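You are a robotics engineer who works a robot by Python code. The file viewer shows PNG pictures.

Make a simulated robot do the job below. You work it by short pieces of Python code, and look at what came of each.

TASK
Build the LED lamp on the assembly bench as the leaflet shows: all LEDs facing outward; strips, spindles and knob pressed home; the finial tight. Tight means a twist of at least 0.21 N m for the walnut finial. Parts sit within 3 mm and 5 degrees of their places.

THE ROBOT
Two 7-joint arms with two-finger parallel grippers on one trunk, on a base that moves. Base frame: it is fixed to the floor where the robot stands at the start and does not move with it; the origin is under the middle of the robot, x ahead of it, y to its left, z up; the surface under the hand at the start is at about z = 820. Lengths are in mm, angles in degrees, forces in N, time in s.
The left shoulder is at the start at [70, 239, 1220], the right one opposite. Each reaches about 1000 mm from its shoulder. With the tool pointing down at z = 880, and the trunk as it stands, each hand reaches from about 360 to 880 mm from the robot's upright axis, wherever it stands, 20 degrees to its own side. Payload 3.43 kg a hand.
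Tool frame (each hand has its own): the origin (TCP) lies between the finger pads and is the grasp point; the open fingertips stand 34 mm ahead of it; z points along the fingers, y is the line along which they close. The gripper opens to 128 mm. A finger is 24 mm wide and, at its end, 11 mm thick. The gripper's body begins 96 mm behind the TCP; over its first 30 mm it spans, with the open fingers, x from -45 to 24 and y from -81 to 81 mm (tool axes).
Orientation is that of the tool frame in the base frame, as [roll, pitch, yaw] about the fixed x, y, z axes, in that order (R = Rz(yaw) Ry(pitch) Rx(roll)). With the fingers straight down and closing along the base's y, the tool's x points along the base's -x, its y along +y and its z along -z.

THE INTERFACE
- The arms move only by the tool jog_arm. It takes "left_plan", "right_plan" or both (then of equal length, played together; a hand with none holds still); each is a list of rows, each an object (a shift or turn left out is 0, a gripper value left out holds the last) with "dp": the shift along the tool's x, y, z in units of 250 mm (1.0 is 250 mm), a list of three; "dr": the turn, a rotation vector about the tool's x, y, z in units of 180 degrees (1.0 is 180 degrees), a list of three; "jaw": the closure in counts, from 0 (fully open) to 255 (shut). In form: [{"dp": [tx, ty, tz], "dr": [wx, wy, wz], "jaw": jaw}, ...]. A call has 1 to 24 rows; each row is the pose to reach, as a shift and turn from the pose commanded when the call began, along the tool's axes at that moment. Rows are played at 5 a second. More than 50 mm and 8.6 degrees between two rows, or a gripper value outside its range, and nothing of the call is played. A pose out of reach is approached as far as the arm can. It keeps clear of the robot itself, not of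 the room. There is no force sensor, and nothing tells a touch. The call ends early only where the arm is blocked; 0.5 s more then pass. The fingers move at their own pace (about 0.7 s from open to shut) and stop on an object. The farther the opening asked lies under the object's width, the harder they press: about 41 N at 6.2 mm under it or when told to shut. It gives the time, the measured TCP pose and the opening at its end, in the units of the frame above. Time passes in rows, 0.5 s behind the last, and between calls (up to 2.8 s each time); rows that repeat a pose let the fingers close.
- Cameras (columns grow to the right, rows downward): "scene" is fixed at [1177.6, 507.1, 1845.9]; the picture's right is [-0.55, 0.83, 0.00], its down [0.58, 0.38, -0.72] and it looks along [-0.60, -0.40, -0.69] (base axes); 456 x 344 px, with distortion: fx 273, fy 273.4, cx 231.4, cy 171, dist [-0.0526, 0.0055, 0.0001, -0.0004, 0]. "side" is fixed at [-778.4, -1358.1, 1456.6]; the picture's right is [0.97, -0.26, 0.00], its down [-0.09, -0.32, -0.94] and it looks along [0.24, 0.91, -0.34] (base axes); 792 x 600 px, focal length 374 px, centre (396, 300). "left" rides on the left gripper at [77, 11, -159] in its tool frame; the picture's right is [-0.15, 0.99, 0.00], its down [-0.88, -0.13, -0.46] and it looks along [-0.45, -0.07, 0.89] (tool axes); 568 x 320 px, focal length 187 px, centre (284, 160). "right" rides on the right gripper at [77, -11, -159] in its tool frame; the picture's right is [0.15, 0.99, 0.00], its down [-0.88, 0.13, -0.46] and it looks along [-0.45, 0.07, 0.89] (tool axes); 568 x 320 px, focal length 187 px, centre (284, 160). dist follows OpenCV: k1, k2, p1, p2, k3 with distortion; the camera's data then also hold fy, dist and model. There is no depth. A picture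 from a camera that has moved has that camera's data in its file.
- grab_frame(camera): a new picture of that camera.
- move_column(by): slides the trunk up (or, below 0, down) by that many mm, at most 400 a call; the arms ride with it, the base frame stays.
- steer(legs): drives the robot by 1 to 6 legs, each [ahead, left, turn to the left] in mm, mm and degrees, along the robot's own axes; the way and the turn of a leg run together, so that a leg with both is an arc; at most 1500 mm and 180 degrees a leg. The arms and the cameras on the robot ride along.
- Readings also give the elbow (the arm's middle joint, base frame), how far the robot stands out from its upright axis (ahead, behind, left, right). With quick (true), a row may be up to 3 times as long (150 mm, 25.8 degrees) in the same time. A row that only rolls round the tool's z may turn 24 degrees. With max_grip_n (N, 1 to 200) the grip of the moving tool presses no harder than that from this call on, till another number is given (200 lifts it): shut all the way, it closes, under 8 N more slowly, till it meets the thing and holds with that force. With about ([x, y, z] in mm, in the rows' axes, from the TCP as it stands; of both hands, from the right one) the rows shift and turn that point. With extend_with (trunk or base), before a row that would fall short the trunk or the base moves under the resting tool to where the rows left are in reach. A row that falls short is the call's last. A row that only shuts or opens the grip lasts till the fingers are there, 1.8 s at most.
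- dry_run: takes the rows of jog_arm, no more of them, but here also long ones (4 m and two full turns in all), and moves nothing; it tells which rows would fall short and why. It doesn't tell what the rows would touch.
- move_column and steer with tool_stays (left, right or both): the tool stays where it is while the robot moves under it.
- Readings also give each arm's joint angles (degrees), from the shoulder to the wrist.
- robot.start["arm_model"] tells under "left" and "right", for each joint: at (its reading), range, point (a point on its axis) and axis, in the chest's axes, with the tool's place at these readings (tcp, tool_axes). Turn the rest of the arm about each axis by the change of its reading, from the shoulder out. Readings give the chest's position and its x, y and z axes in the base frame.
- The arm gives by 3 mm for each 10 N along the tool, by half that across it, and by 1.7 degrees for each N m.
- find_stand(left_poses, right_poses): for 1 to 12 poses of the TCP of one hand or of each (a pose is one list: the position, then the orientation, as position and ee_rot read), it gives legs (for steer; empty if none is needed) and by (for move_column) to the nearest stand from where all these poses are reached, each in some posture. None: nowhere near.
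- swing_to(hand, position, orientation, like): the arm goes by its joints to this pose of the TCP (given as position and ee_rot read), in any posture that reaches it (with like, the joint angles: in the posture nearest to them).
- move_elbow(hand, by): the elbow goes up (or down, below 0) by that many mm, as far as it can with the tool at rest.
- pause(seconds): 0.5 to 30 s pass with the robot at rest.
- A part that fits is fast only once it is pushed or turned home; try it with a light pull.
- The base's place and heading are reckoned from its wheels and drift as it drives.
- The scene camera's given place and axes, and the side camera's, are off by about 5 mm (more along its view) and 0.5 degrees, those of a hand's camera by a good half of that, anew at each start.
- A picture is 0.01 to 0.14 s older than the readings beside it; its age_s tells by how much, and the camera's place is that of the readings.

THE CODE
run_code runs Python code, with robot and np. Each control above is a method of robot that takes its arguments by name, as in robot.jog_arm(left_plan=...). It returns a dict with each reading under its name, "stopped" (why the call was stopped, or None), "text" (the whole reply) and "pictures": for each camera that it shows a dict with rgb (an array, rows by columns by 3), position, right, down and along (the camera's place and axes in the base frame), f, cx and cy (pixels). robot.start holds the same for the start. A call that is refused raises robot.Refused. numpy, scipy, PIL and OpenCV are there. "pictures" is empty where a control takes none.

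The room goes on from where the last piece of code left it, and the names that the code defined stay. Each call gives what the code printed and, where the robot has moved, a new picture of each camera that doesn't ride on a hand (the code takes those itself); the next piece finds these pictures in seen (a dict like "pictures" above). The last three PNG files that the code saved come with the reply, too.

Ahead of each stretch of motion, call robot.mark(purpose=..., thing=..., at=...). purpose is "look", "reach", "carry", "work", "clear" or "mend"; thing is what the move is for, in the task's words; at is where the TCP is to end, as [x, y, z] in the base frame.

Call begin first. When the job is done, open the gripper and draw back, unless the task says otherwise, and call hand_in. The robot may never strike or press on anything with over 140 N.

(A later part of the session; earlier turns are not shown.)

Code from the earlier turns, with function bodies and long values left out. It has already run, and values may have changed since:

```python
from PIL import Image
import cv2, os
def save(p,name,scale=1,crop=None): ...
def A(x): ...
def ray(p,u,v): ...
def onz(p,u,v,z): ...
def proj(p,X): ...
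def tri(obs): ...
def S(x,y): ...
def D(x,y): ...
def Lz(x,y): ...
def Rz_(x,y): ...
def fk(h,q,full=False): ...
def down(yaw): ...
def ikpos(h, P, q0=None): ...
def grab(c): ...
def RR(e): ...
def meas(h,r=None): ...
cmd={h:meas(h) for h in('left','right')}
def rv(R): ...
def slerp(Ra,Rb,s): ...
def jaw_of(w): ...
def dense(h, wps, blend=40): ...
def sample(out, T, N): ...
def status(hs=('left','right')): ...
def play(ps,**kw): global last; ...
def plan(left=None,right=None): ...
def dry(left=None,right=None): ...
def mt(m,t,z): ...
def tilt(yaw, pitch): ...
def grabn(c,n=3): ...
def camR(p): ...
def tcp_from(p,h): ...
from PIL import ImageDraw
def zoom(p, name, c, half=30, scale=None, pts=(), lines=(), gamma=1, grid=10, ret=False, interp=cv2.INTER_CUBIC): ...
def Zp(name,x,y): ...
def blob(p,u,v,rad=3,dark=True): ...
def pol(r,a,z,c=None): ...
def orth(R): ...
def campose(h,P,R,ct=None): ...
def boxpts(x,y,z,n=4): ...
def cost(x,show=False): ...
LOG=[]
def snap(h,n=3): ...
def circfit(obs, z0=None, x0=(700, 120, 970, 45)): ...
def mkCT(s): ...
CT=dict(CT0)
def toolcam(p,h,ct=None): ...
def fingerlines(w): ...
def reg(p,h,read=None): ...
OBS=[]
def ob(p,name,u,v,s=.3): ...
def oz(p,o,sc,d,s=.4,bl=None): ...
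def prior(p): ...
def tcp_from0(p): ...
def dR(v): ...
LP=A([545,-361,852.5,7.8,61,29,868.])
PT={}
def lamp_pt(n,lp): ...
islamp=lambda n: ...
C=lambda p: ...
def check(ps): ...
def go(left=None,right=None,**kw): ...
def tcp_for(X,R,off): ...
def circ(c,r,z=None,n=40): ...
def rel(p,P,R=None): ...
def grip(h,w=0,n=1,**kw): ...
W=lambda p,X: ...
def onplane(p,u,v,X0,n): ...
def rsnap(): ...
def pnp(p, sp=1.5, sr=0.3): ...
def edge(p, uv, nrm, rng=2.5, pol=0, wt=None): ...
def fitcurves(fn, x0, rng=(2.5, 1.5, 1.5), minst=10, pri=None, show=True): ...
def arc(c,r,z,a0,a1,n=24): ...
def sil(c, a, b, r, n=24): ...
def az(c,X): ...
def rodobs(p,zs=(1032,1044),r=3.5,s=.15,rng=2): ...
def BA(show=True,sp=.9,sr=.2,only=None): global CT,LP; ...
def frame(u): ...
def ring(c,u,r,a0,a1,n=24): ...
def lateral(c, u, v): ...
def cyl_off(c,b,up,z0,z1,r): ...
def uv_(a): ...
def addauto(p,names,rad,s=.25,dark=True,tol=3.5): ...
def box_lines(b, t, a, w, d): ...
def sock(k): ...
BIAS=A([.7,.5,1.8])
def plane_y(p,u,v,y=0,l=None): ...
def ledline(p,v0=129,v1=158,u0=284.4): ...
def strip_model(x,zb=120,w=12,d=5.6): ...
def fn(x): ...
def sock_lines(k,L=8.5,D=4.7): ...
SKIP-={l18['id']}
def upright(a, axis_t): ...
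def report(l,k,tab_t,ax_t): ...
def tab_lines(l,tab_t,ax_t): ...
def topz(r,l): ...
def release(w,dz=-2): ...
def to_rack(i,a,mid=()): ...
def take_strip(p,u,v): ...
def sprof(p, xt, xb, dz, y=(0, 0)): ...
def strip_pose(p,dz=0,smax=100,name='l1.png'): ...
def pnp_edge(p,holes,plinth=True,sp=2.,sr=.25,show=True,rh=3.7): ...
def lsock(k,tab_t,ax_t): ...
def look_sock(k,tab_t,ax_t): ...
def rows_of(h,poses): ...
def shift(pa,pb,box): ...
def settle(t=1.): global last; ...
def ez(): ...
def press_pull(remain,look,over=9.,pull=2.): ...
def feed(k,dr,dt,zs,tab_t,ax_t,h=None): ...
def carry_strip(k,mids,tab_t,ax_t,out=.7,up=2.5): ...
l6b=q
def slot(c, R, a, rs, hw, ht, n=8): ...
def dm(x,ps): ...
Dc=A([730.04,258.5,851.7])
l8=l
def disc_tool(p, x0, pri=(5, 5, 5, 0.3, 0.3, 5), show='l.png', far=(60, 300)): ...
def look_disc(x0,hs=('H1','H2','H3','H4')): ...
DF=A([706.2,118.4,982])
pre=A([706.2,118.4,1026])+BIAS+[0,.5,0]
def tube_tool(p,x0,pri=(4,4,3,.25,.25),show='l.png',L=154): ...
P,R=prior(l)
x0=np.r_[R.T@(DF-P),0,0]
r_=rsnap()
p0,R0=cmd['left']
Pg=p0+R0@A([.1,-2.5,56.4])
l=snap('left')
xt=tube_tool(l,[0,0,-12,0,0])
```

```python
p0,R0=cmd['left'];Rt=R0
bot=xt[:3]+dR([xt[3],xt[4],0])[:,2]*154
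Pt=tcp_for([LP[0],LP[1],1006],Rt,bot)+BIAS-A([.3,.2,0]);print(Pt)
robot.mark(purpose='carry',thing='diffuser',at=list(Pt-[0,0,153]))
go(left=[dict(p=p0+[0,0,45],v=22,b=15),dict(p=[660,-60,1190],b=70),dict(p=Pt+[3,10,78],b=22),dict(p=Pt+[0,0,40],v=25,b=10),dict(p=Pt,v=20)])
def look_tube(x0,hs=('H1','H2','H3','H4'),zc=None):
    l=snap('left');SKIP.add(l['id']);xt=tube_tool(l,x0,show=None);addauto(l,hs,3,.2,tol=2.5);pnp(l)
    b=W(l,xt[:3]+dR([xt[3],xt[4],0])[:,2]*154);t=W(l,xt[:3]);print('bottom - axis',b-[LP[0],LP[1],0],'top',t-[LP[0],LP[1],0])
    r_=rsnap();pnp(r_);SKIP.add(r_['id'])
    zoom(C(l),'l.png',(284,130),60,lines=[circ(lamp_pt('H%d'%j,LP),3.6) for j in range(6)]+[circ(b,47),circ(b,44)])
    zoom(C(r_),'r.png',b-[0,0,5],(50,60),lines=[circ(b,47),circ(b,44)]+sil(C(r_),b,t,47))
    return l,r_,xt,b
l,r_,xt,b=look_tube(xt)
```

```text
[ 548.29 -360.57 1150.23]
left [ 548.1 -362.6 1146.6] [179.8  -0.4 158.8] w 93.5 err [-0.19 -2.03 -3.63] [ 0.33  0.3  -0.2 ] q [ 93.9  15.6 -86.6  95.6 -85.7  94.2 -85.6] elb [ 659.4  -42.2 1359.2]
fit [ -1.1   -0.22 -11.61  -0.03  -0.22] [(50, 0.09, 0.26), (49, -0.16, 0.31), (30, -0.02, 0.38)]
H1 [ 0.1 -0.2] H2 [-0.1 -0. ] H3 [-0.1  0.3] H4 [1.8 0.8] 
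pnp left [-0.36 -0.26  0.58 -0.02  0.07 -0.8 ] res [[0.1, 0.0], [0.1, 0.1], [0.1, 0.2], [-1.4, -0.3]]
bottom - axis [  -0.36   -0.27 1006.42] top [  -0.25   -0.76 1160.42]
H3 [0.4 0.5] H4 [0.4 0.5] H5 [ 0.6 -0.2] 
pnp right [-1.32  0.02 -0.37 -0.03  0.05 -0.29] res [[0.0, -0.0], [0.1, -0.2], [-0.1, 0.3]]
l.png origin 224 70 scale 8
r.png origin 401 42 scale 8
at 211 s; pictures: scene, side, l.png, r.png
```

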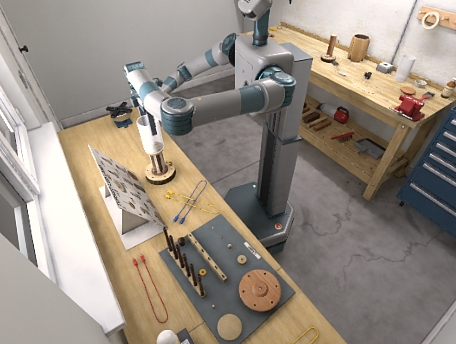

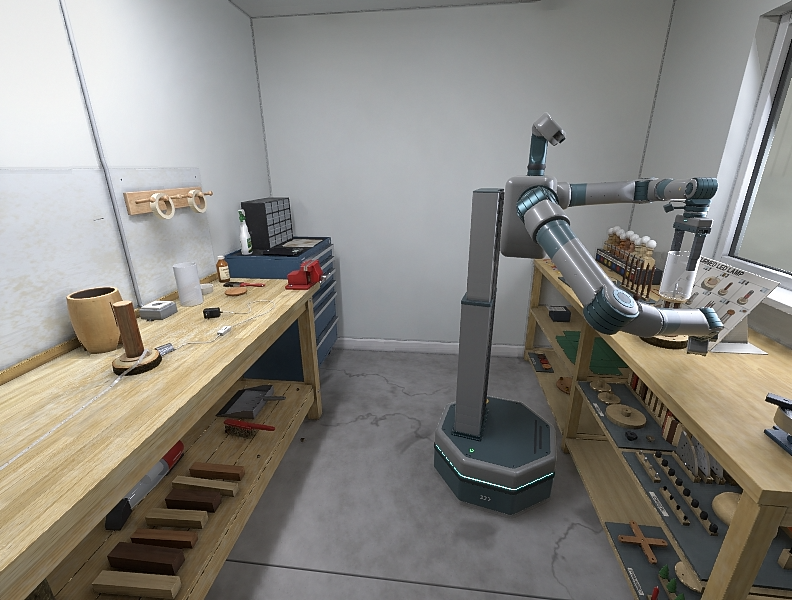

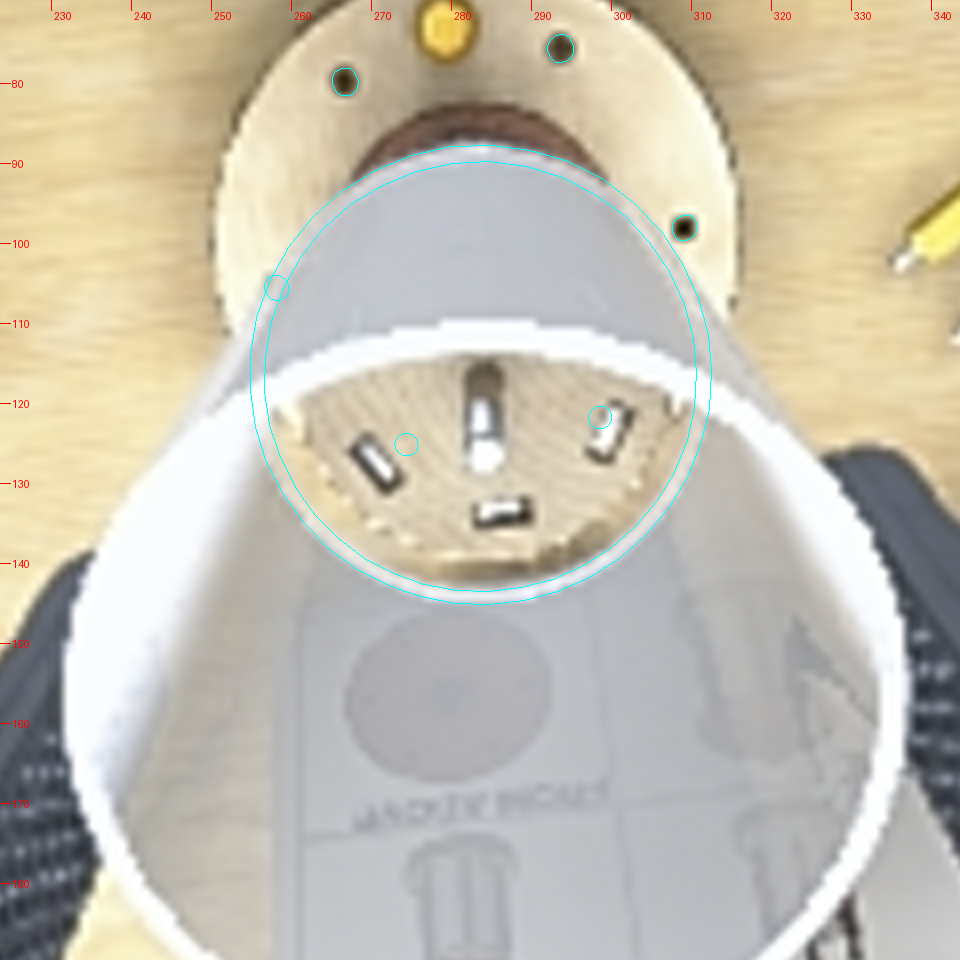

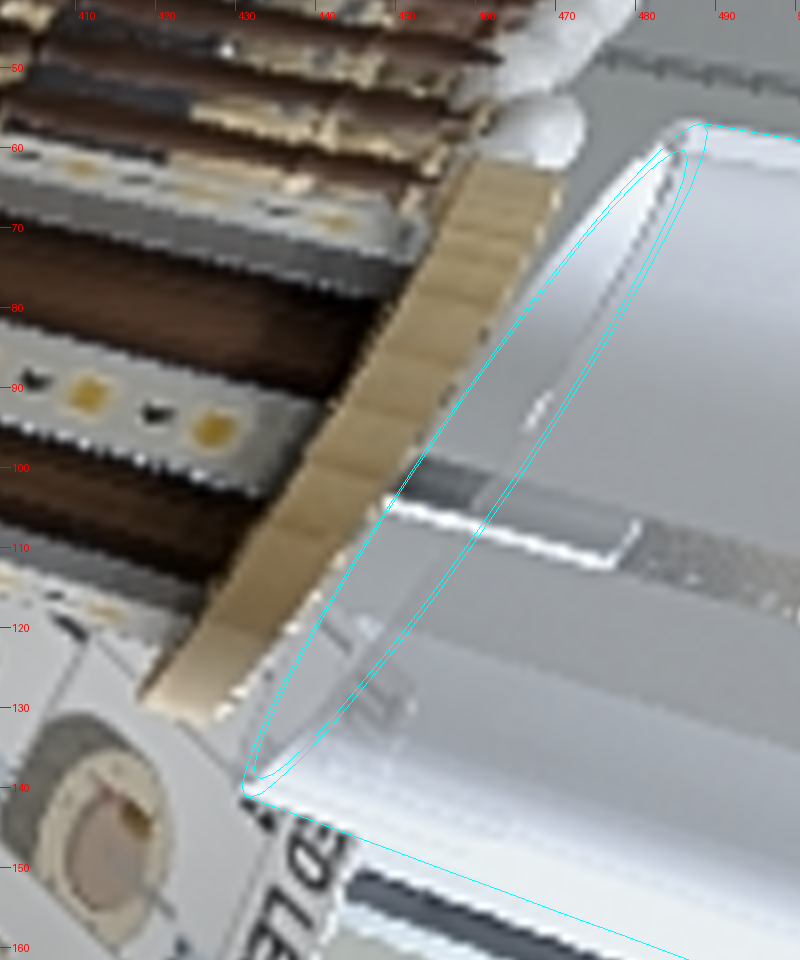

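```python
p0,R0=cmd['left']
go(left=[dict(p=p0+[.2,.2,-20],v=14,b=0),dict(p=p0+[.3,.3,-125],v=30,b=0),dict(p=p0+[.3,.3,-141],v=12)])
l,r_,xt,b=look_tube(xt,hs=('H1','H2','H3','H4'))
```

```text
left [ 547.8 -360.7 1006.9] [179.7  -0.4 158.8] w 93.5 err [-0.79 -0.43 -2.33] [ 0.42  0.27 -0.2 ] q [ 84.4  15.6 -94.7  95.  -95.9  84.4 -85.9] elb [ 657.8  -42.2 1283.1]
fit [ -1.12  -0.18 -11.54   0.11  -0.26] [(50, 0.2, 0.26), (51, -0.18, 0.33), (30, -0.01, 0.27)]
H1 [ 0. -0.] H2 [-0.2  0.3] H3 [0.2 0.4] H4 [-1.2 -0.5] 
pnp left [-0.03  0.34  0.31  0.02 -0.01  0.19] res [[-0.3, 0.2], [0.1, -0.2], [-0.3, -0.4], [1.0, 0.4]]
bottom - axis [  0.6    1.04 866.19] top [   0.46    0.84 1020.19]
H3 [0.6 0.5] H4 [0.4 0.5] H5 [ 0.6 -0.2] 
pnp right [-1.31 -0.04 -0.32 -0.09 -0.   -0.24] res [[-0.0, -0.0], [0.1, -0.2], [-0.1, 0.3]]
l.png origin 224 70 scale 8
r.png origin 290 11 scale 8
at 213 s; pictures: scene, side, l.png, r.png
```

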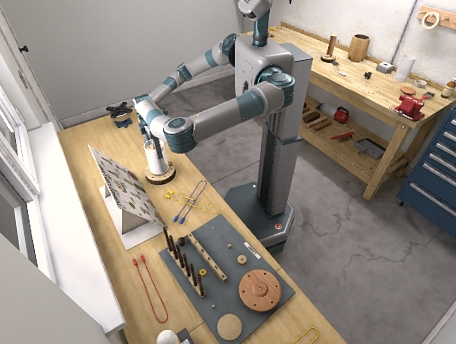

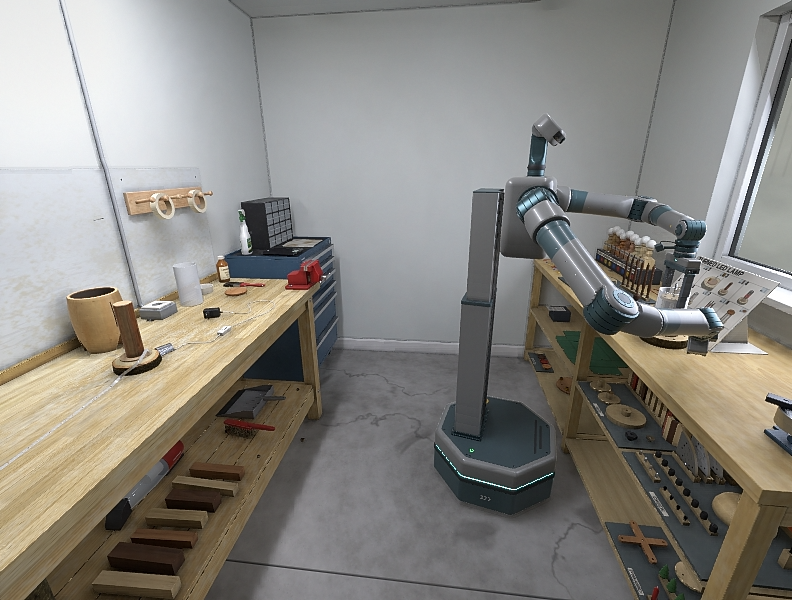

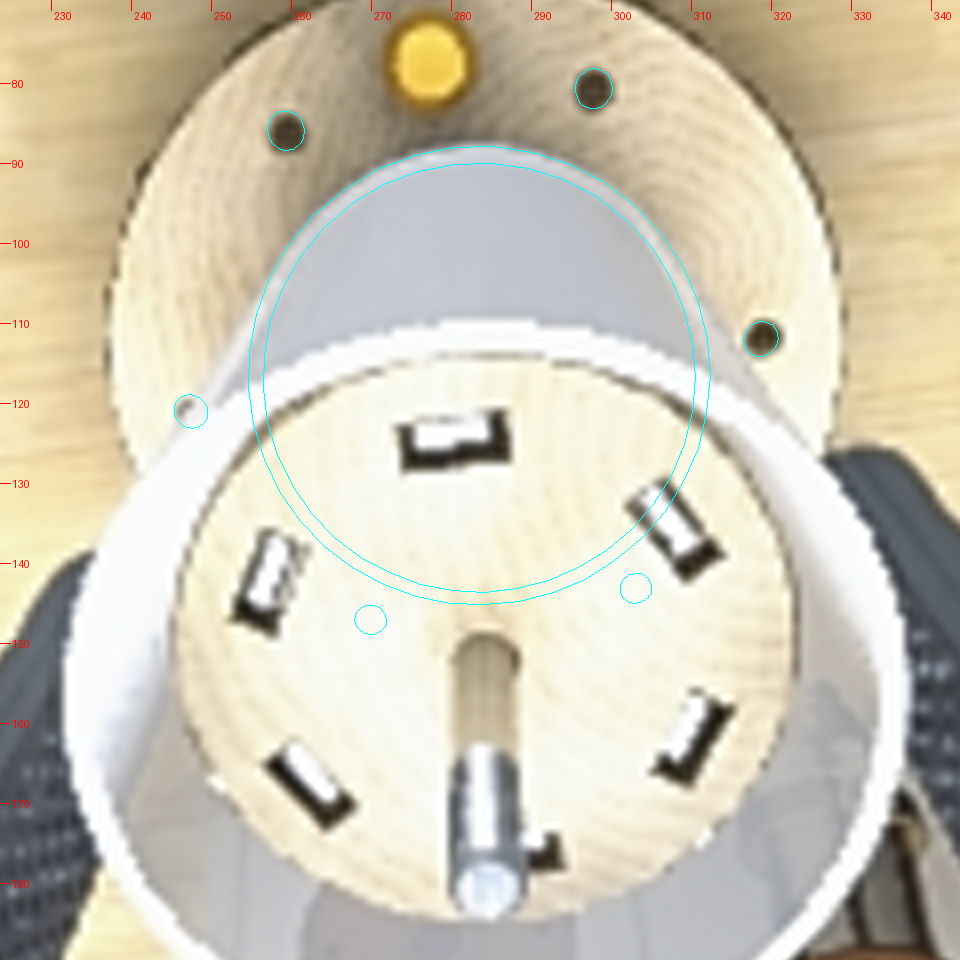

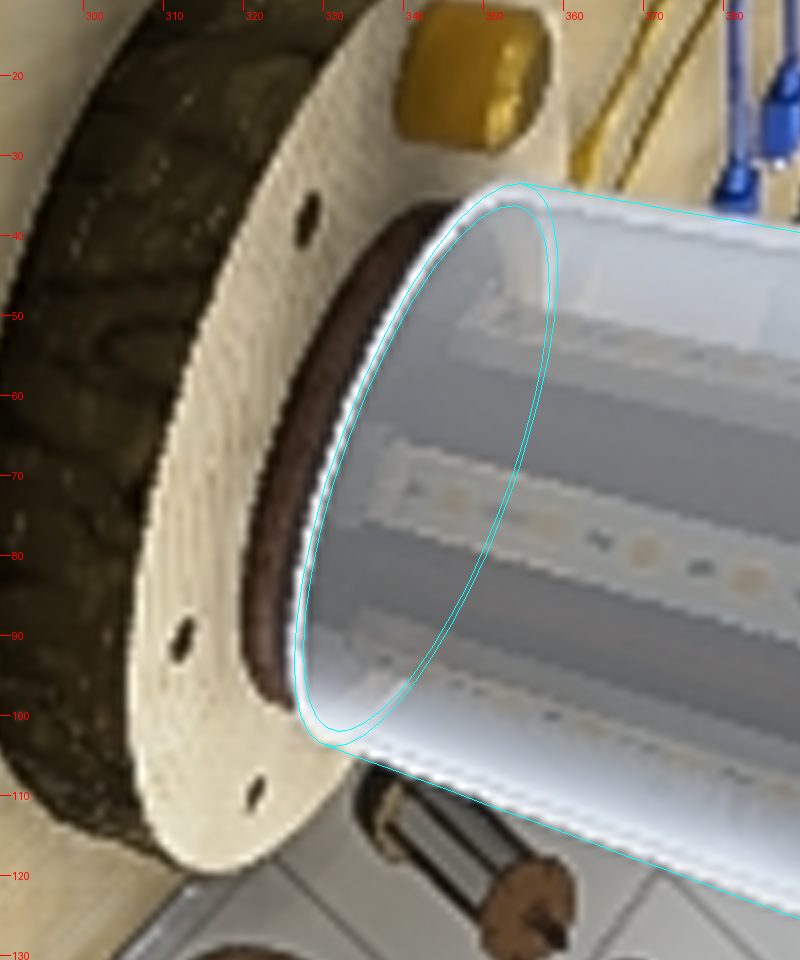

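```python
OBS[:]=[o for o in OBS if not(o[0]==l['id'] and o[1]=='H4')];del l['T'];pnp(l)
b=W(l,xt[:3]+dR([xt[3],xt[4],0])[:,2]*154);d=b-[LP[0],LP[1],0];print(d)
p0,R0=cmd['left'];dd=A([-d[0],-d[1],0])*.7
go(left=[dict(p=p0+dd+[0,0,-4],v=3,b=0),dict(p=p0+dd+[0,0,-13.8],v=3)])
l,r_,xt,b=look_tube(xt,hs=('H1','H2','H3'))
```

```text
pnp left [-0.43  0.05  0.91  0.03  0.05 -0.22] res [[-0.0, 0.1], [0.1, -0.1], [-0.1, -0.0]]
[  0.04   0.76 866.79]
left [ 547.2 -361.3  993.9] [179.9  -0.3 158.8] w 93.6 err [-1.36 -0.49 -1.53] [ 0.2   0.24 -0.2 ] q [ 83.4  15.6 -95.2  94.7 -96.9  83.5 -86. ] elb [ 657.6  -38.8 1276.3]
fit [ -1.19  -0.15 -11.44   0.17  -0.23] [(50, 0.2, 0.23), (53, -0.23, 0.31), (30, 0.01, 0.25)]
H1 [-0.7 -0.5] H2 [-1.1 -0.1] H3 [-0.5  0.2] 
pnp left [ 0.29  0.57  1.73  0.1  -0.01 -0.38] res [[-0.0, 0.1], [0.2, -0.0], [-0.2, -0.1]]
bottom - axis [  0.25   0.64 854.12] top [   0.22    0.69 1008.12]
H3 [0.7 0.6] H4 [0.4 0.5] H5 [ 0.6 -0.2] 
pnp right [-1.42 -0.1  -0.27 -0.14 -0.06 -0.21] res [[-0.1, -0.0], [0.1, -0.2], [-0.1, 0.3]]
l.png origin 224 70 scale 8
r.png origin 283 9 scale 8
at 214 s; pictures: scene, side, l.png, r.png
```

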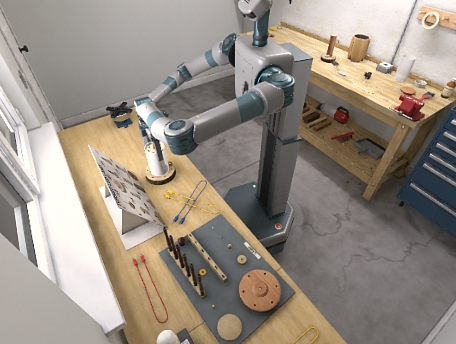

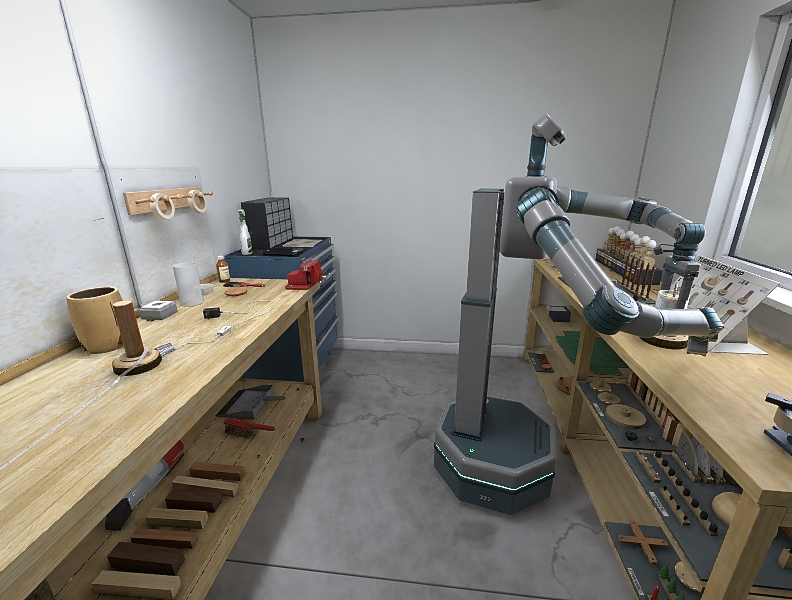

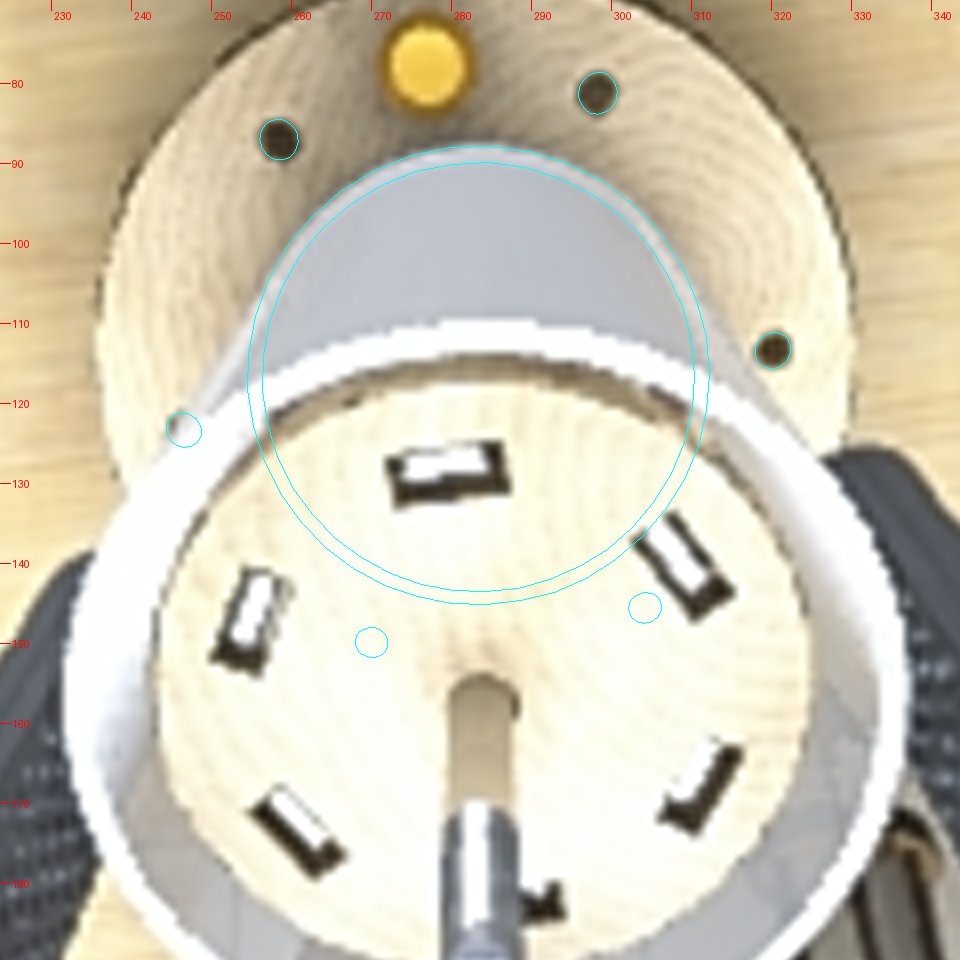

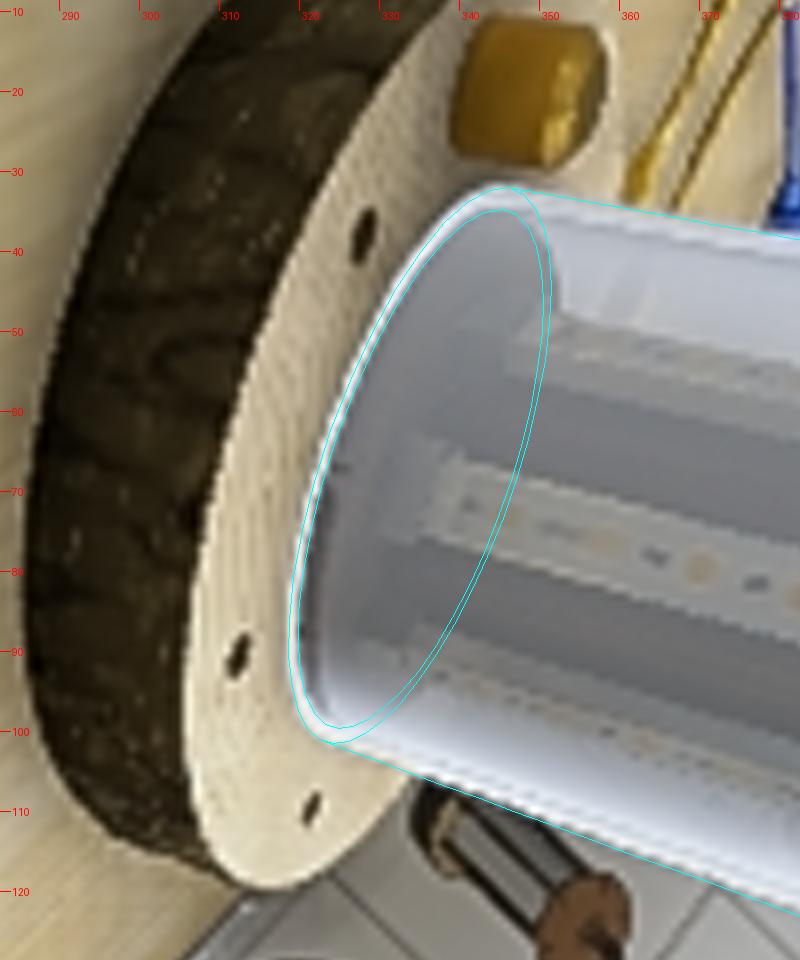

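```python
for p in LOG:
    P,R=p['T'] if 'T' in p else prior(p)
    c=campose(p['h'],P,R,CT)
    if c['position'][1]>-250 or p['id']<12:
        uv=proj(c,[PT['sp4'],PT['sp4']-[0,0,160]])
        print(p['id'],p['h'],c['position'].round(0),uv.round(0).tolist())
zoom(C(l8),'a.png',(95,215),(95,105),scale=6,gamma=.7)
```

```text
0 left [ 587.   36. 1231.] [[450.0, 183.0], [397.0, 139.0]]
1 right [ 319. -544.  972.] [[467.0, 42.0], [411.0, 33.0]]
2 left [ 637.  252. 1210.] [[406.0, 190.0], [366.0, 138.0]]
3 left [ 520. -108. 1420.] [[474.0, 120.0], [426.0, 106.0]]
4 right [ 282. -428. 1349.] [[610.0, 202.0], [530.0, 168.0]]
5 left [ 603.  294. 1048.] [[375.0, 315.0], [342.0, 210.0]]
6 left [ 604.  292. 1000.] [[394.0, 370.0], [350.0, 232.0]]
7 left [ 407. -245. 1051.] [[2012.0, 72.0], [896.0, 20.0]]
8 right [ 319. -545.  972.] [[467.0, 42.0], [411.0, 33.0]]
9 left [ 407. -246. 1035.] [[2360.0, 90.0], [937.0, 21.0]]
10 right [ 318. -544.  972.] [[466.0, 42.0], [411.0, 34.0]]
11 left [ 407. -247. 1031.] [[2541.0, 91.0], [953.0, 21.0]]
13 left [ 407. -246. 1024.] [[2791.0, 101.0], [977.0, 20.0]]
15 left [ 407. -246. 1026.] [[2793.0, 98.0], [974.0, 21.0]]
17 left [ 861.  257. 1171.] [[119.0, 89.0], [197.0, 77.0]]
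19 left [ 861.  260. 1119.] [[46.0, 103.0], [180.0, 80.0]]
30 left [ 688.   60. 1169.] [[411.0, 218.0], [360.0, 157.0]]
32 left [ 683.   63. 1115.] [[444.0, 266.0], [371.0, 174.0]]
33 left [ 543. -237. 1167.] [[-2650.0, 3458.0], [835.0, -576.0]]
35 left [ 543. -249. 1159.] [[-2141.0, 2964.0], [846.0, -603.0]]
43 left [ 701.  102. 1167.] [[373.0, 223.0], [337.0, 160.0]]
45 left [ 702.  105. 1114.] [[394.0, 269.0], [344.0, 176.0]]
55 left [ 715.  144. 1167.] [[334.0, 227.0], [314.0, 163.0]]
57 left [ 715.  146. 1115.] [[347.0, 271.0], [318.0, 178.0]]
77 left [ 729.  189. 1167.] [[294.0, 230.0], [289.0, 166.0]]
79 left [ 726.  191. 1114.] [[299.0, 278.0], [292.0, 183.0]]
89 left [ 741.  232. 1168.] [[259.0, 235.0], [268.0, 169.0]]
90 left [ 740.  233. 1114.] [[251.0, 281.0], [265.0, 185.0]]
97 left [ 755.  276. 1166.] [[221.0, 240.0], [244.0, 172.0]]
98 left [ 752.  274. 1116.] [[209.0, 283.0], [241.0, 188.0]]
107 left [ 670.  218. 1076.] [[-32.0, 302.0], [138.0, 174.0]]
108 left [ 666.  211. 1028.] [[-168.0, 430.0], [116.0, 198.0]]
117 left [ 638.  156. 1187.] [[353.0, 250.0], [329.0, 186.0]]
119 left [ 636.  154. 1130.] [[371.0, 294.0], [337.0, 204.0]]
a.png origin 0 110 scale 6
at 214 s; pictures: a.png
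```

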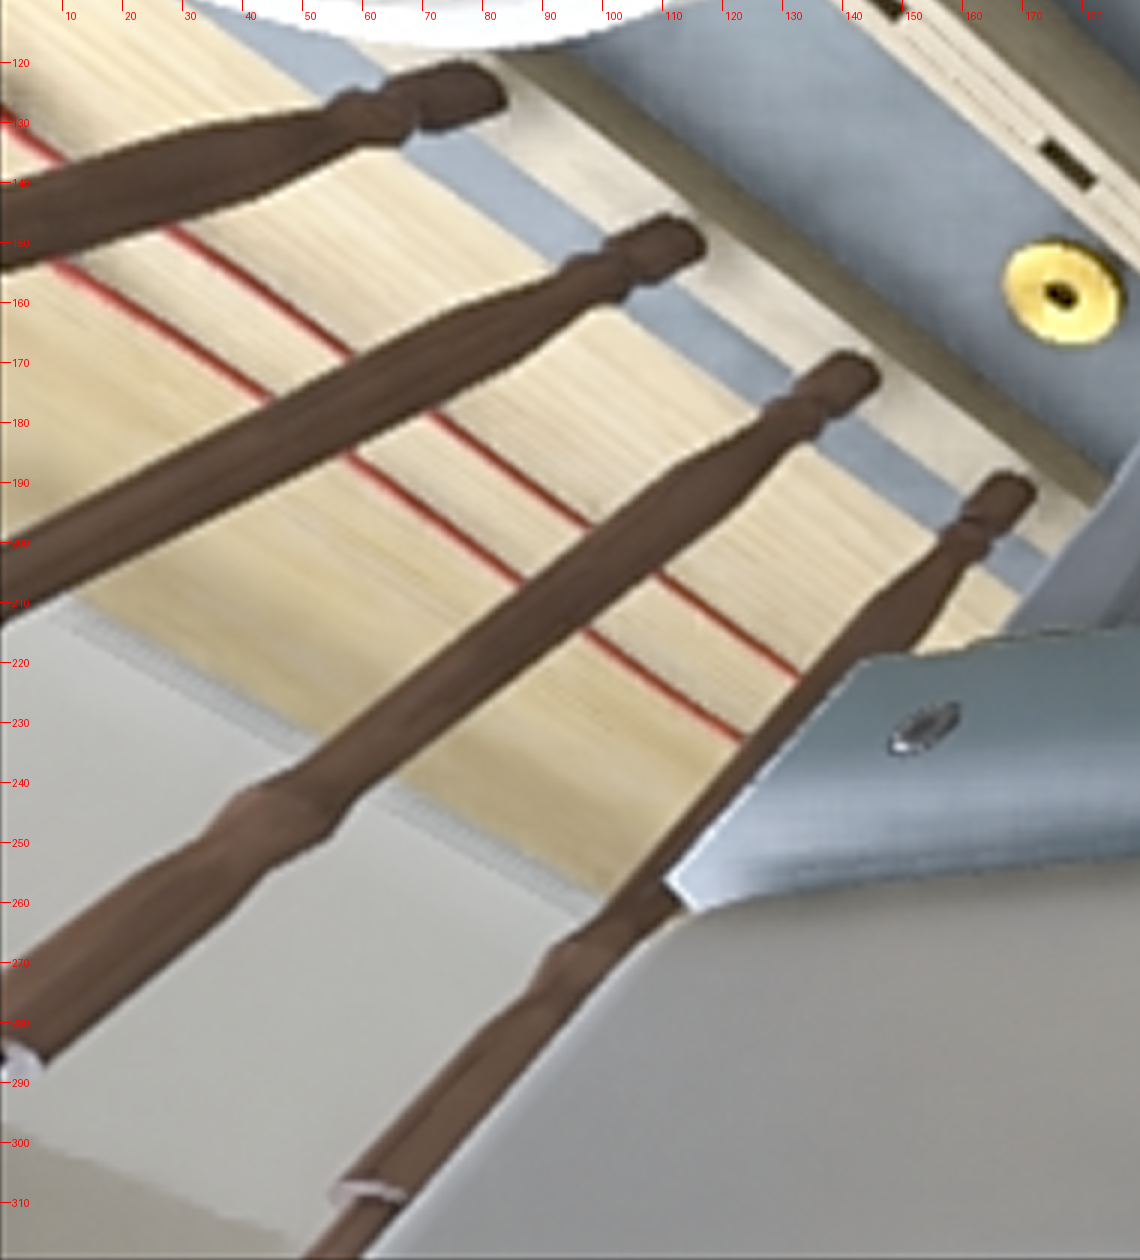

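```python
p=LOG[19];zoom(C(p),'a.png',(130,105),(130,95),scale=5,gamma=.7,pts=[PT['sp%d'%i] for i in(3,4,5,6)])
p=LOG[17];zoom(C(p),'b.png',(140,100),(130,95),scale=5,gamma=.7,pts=[PT['sp%d'%i] for i in(3,4,5,6)])
p=LOG[0];zoom(C(p),'c.png',(400,170),(130,95),scale=5,gamma=.7,pts=[PT['sp%d'%i] for i in(3,4,5,6)])
```

```text
a.png origin 0 10 scale 5
b.png origin 10 5 scale 5
c.png origin 270 75 scale 5
at 214 s; pictures: a.png, b.png, c.png
```

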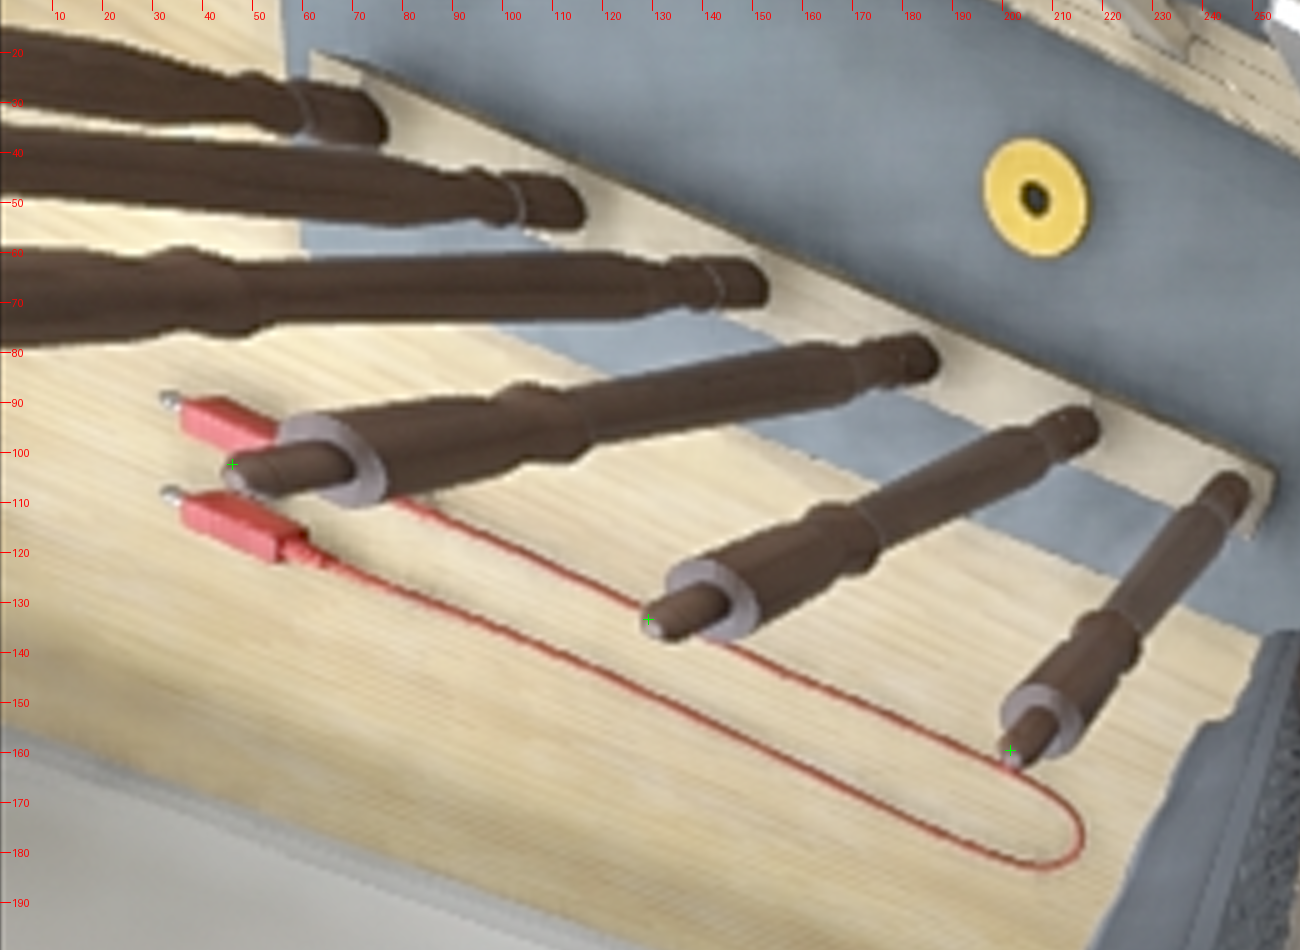

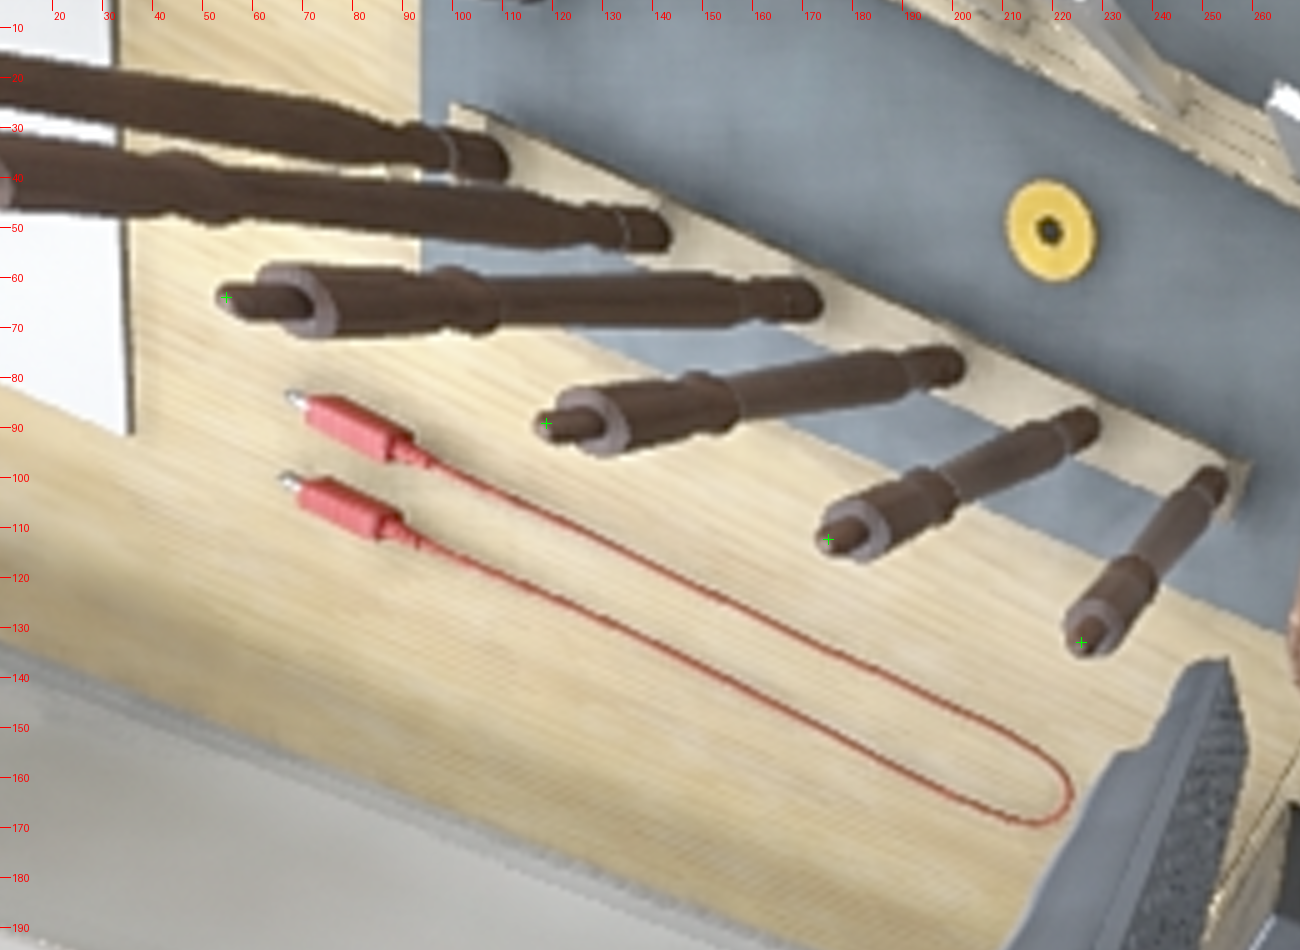

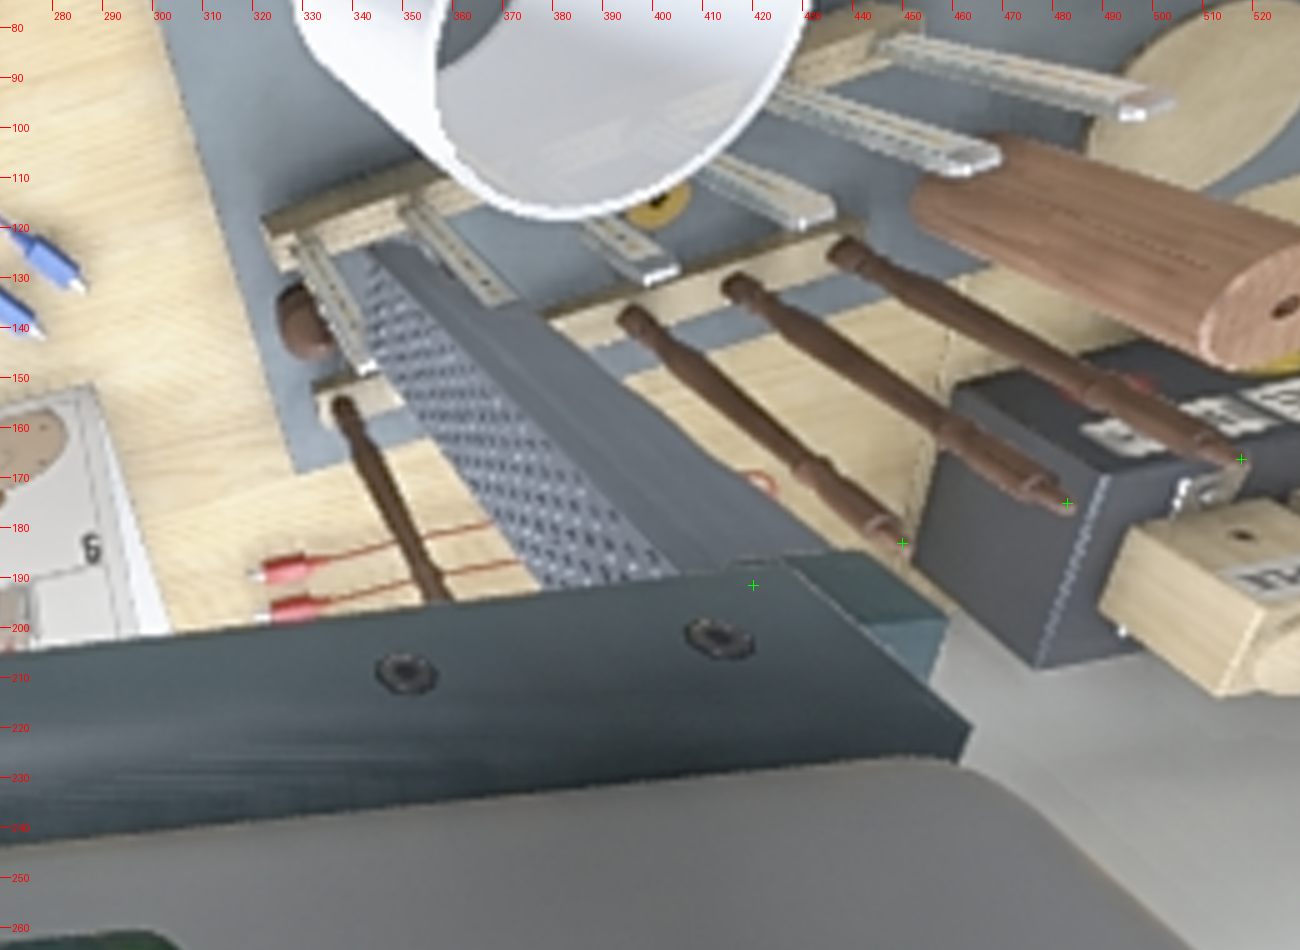

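```python
P,R=prior(l8);l8['T']=(Dc-R@A([3.72,-2.1,64.75]),R);l8['c']=dict(campose('left',*l8['T'],CT),rgb=l8['rgb'])
def unroll(c,b,t,name=None,half=14,z0=825,z1=1015,s=6,ret=False):
    # resample the picture on the plane through the axis b->t that faces the camera
    b,t=A(b),A(t);u=(t-b)/(t-b)[2];w=np.cross(u,c['position']-b);w/=np.linalg.norm(w)
    zz,xx=np.meshgrid(np.arange(z1,z0,-1/s),np.arange(-half,half,1/s),indexing='ij')
    X=b+(zz[...,None]-b[2])*u+xx[...,None]*w;uv=proj(c,X.reshape(-1,3)).reshape(*zz.shape,2).astype(np.float32)
    o=cv2.remap(np.asarray(c['rgb']),uv[...,0],uv[...,1],cv2.INTER_CUBIC);o=((o/255.)**.7*255).astype(np.uint8)
    I=Image.fromarray(o);d=ImageDraw.Draw(I)
    for z in range(int(np.ceil(z0/10))*10,int(z1),10): y=(z1-z)*s;d.line([0,y,12,y],fill=(255,0,0));d.text((13,y-5),str(z),fill=(255,0,0))
    for x in(-6.5,0,6.5):
        for y in range(0,I.size[1],12): d.point([(x+half)*s,y],fill=(0,255,255))
    return I
def hcat(Is,name):
    o=Image.new('RGB',(sum(i.size[0]+4 for i in Is),max(i.size[1] for i in Is)));x=0
    for i in Is: o.paste(i,(x,0));x+=i.size[0]+4
    o.save(name)
Is=[]
for pid,n in((19,'sp4'),(17,'sp3'),(17,'sp4'),(107,'sp5'),(107,'sp6'),(0,'sp5'),(2,'sp5'),(5,'sp4')):
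    t=PT[n];Is.append(unroll(C(LOG[pid]),t-[0,0,160],t))
hcat(Is,'a.png')
```

```text
at 214 s; pictures: a.png
```

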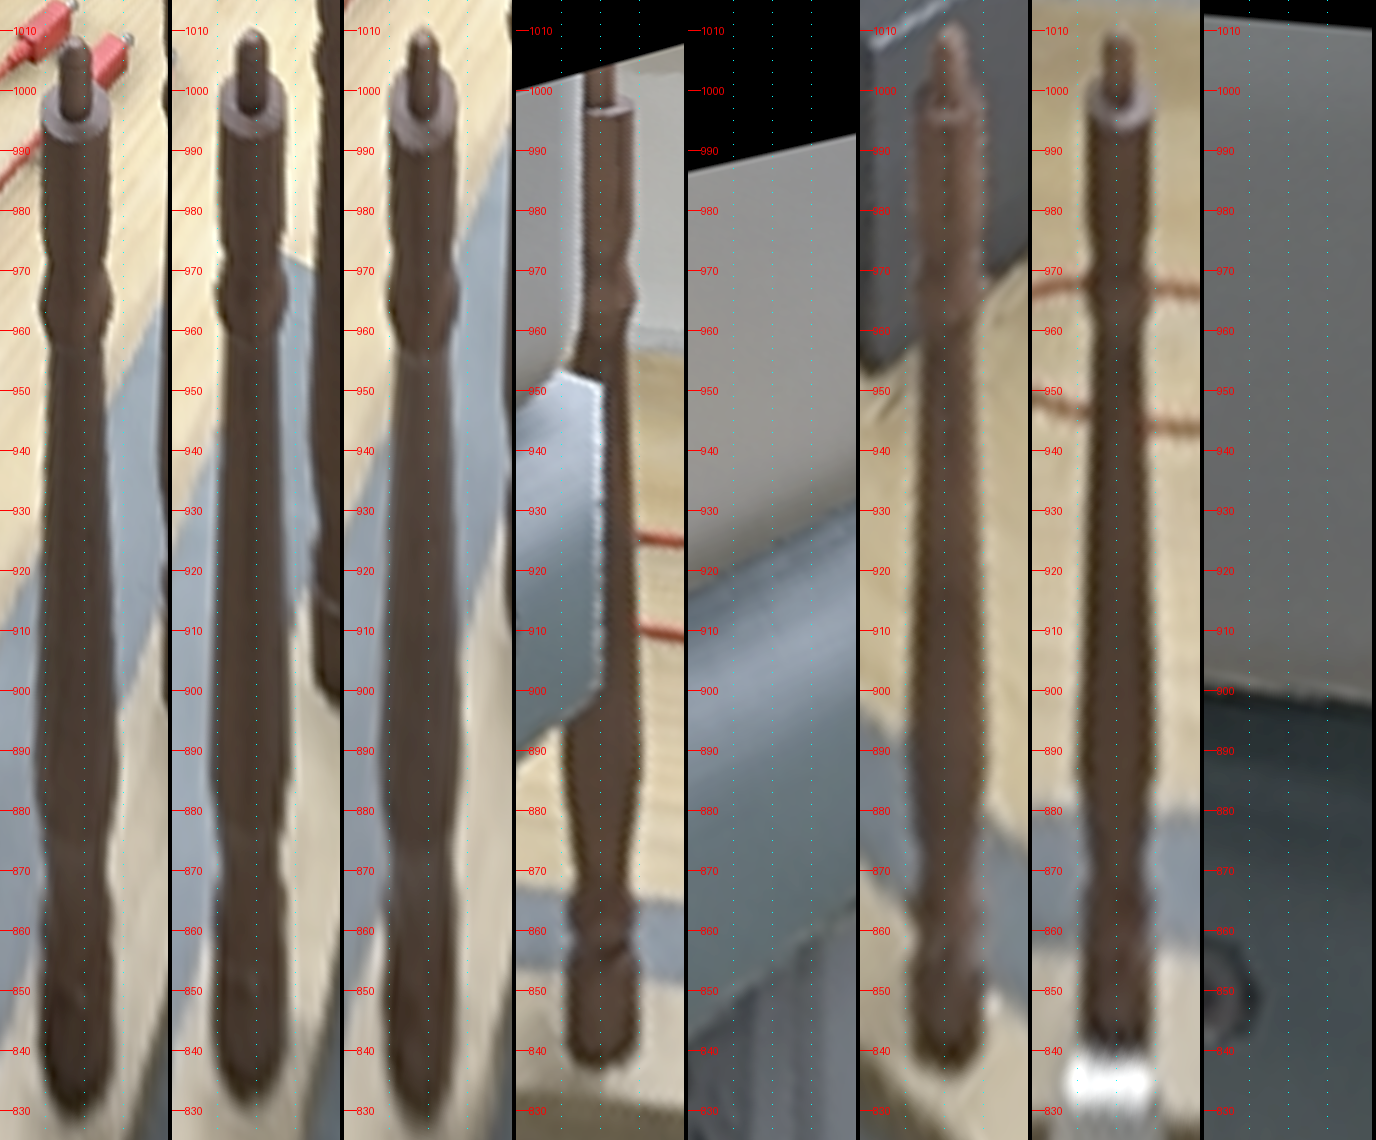

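```python
SP=[A([897.0,126.9,997.])+(i-3)*A([13.55,42.9,0]) for i in range(6)];SXO=-4.
def to_spindle(i,yaw,first,mids):
    Rp=down(yaw);pre=tcp_for(SP[i],Rp,[SXO,0,52])+BIAS+[0,.7,0]
    robot.mark(purpose='reach',thing='spindle',at=list(pre))
    go(left=first+mids+[dict(p=pre+[-12,-12,35],R=Rp,w=28,b=30),dict(p=pre,v=25)])
    l=snap('left');SKIP.add(l['id']);tc=toolcam(l,'left',CT);P,R=prior(l);X=R.T@(SP[i]-P);print('expected',X)
    zoom(tc,'l.png',(284,130),28,lines=[circ(X,5.5),circ(X+[0,0,155],6),circ(X-[0,0,11.5],1.5)],gamma=.7);return l,X
p0,R0=cmd['left']
robot.mark(purpose='clear',thing='diffuser',at=list(p0+[0,0,100]))
play({'left':[(p0+[0,0,.7],R0,jaw_of(108))]},max_grip_n=200)
l,X=to_spindle(0,-30,[dict(p=p0+[0,0,50],v=30,b=5),dict(p=p0+[0,0,118],b=22)],[dict(p=mt(720,150,1110),w=50,b=60)])
save(l,'full.png',2)
r_=rsnap();pnp(r_);SKIP.add(r_['id']);zoom(C(r_),'r.png',[LP[0],LP[1],930],(125,80),scale=5,lines=[circ(LP,47,853.3),circ(LP,47,1007.3)])
```

```text
left [ 547.4 -361.   994. ] [179.9  -0.3 158.8] w 107.7 err [-1.16 -0.19 -2.13] [ 0.2   0.24 -0.2 ] q [ 83.3  15.5 -95.3  94.6 -97.   83.5 -86.1] elb [ 655.   -42.  1274.1]
left [ 852.9    2.1 1046.4] [179.8  -0.2 149.9] w 28.3 err [-0.69  0.7  -4.4 ] [ 0.27  0.07 -0.1 ] q [  84.7   60.7  -89.3   88.4  -92.7   86.1 -147. ] elb [ 667.6  285.3 1309.2]
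expected [-4.58 -1.67 51.6 ]
l.png origin 256 102 scale 17
H3 [-0.4  0.3] H4 [-0. -0.] H5 [-0.2 -0.4] 
pnp right [-1.37 -0.66  0.64  0.1  -0.05 -0.13] res [[0.1, -0.1], [-0.1, -0.0], [0.0, 0.2]]
r.png origin 262 5 scale 5
at 219 s; pictures: scene, side, l.png, full.png, r.png
```

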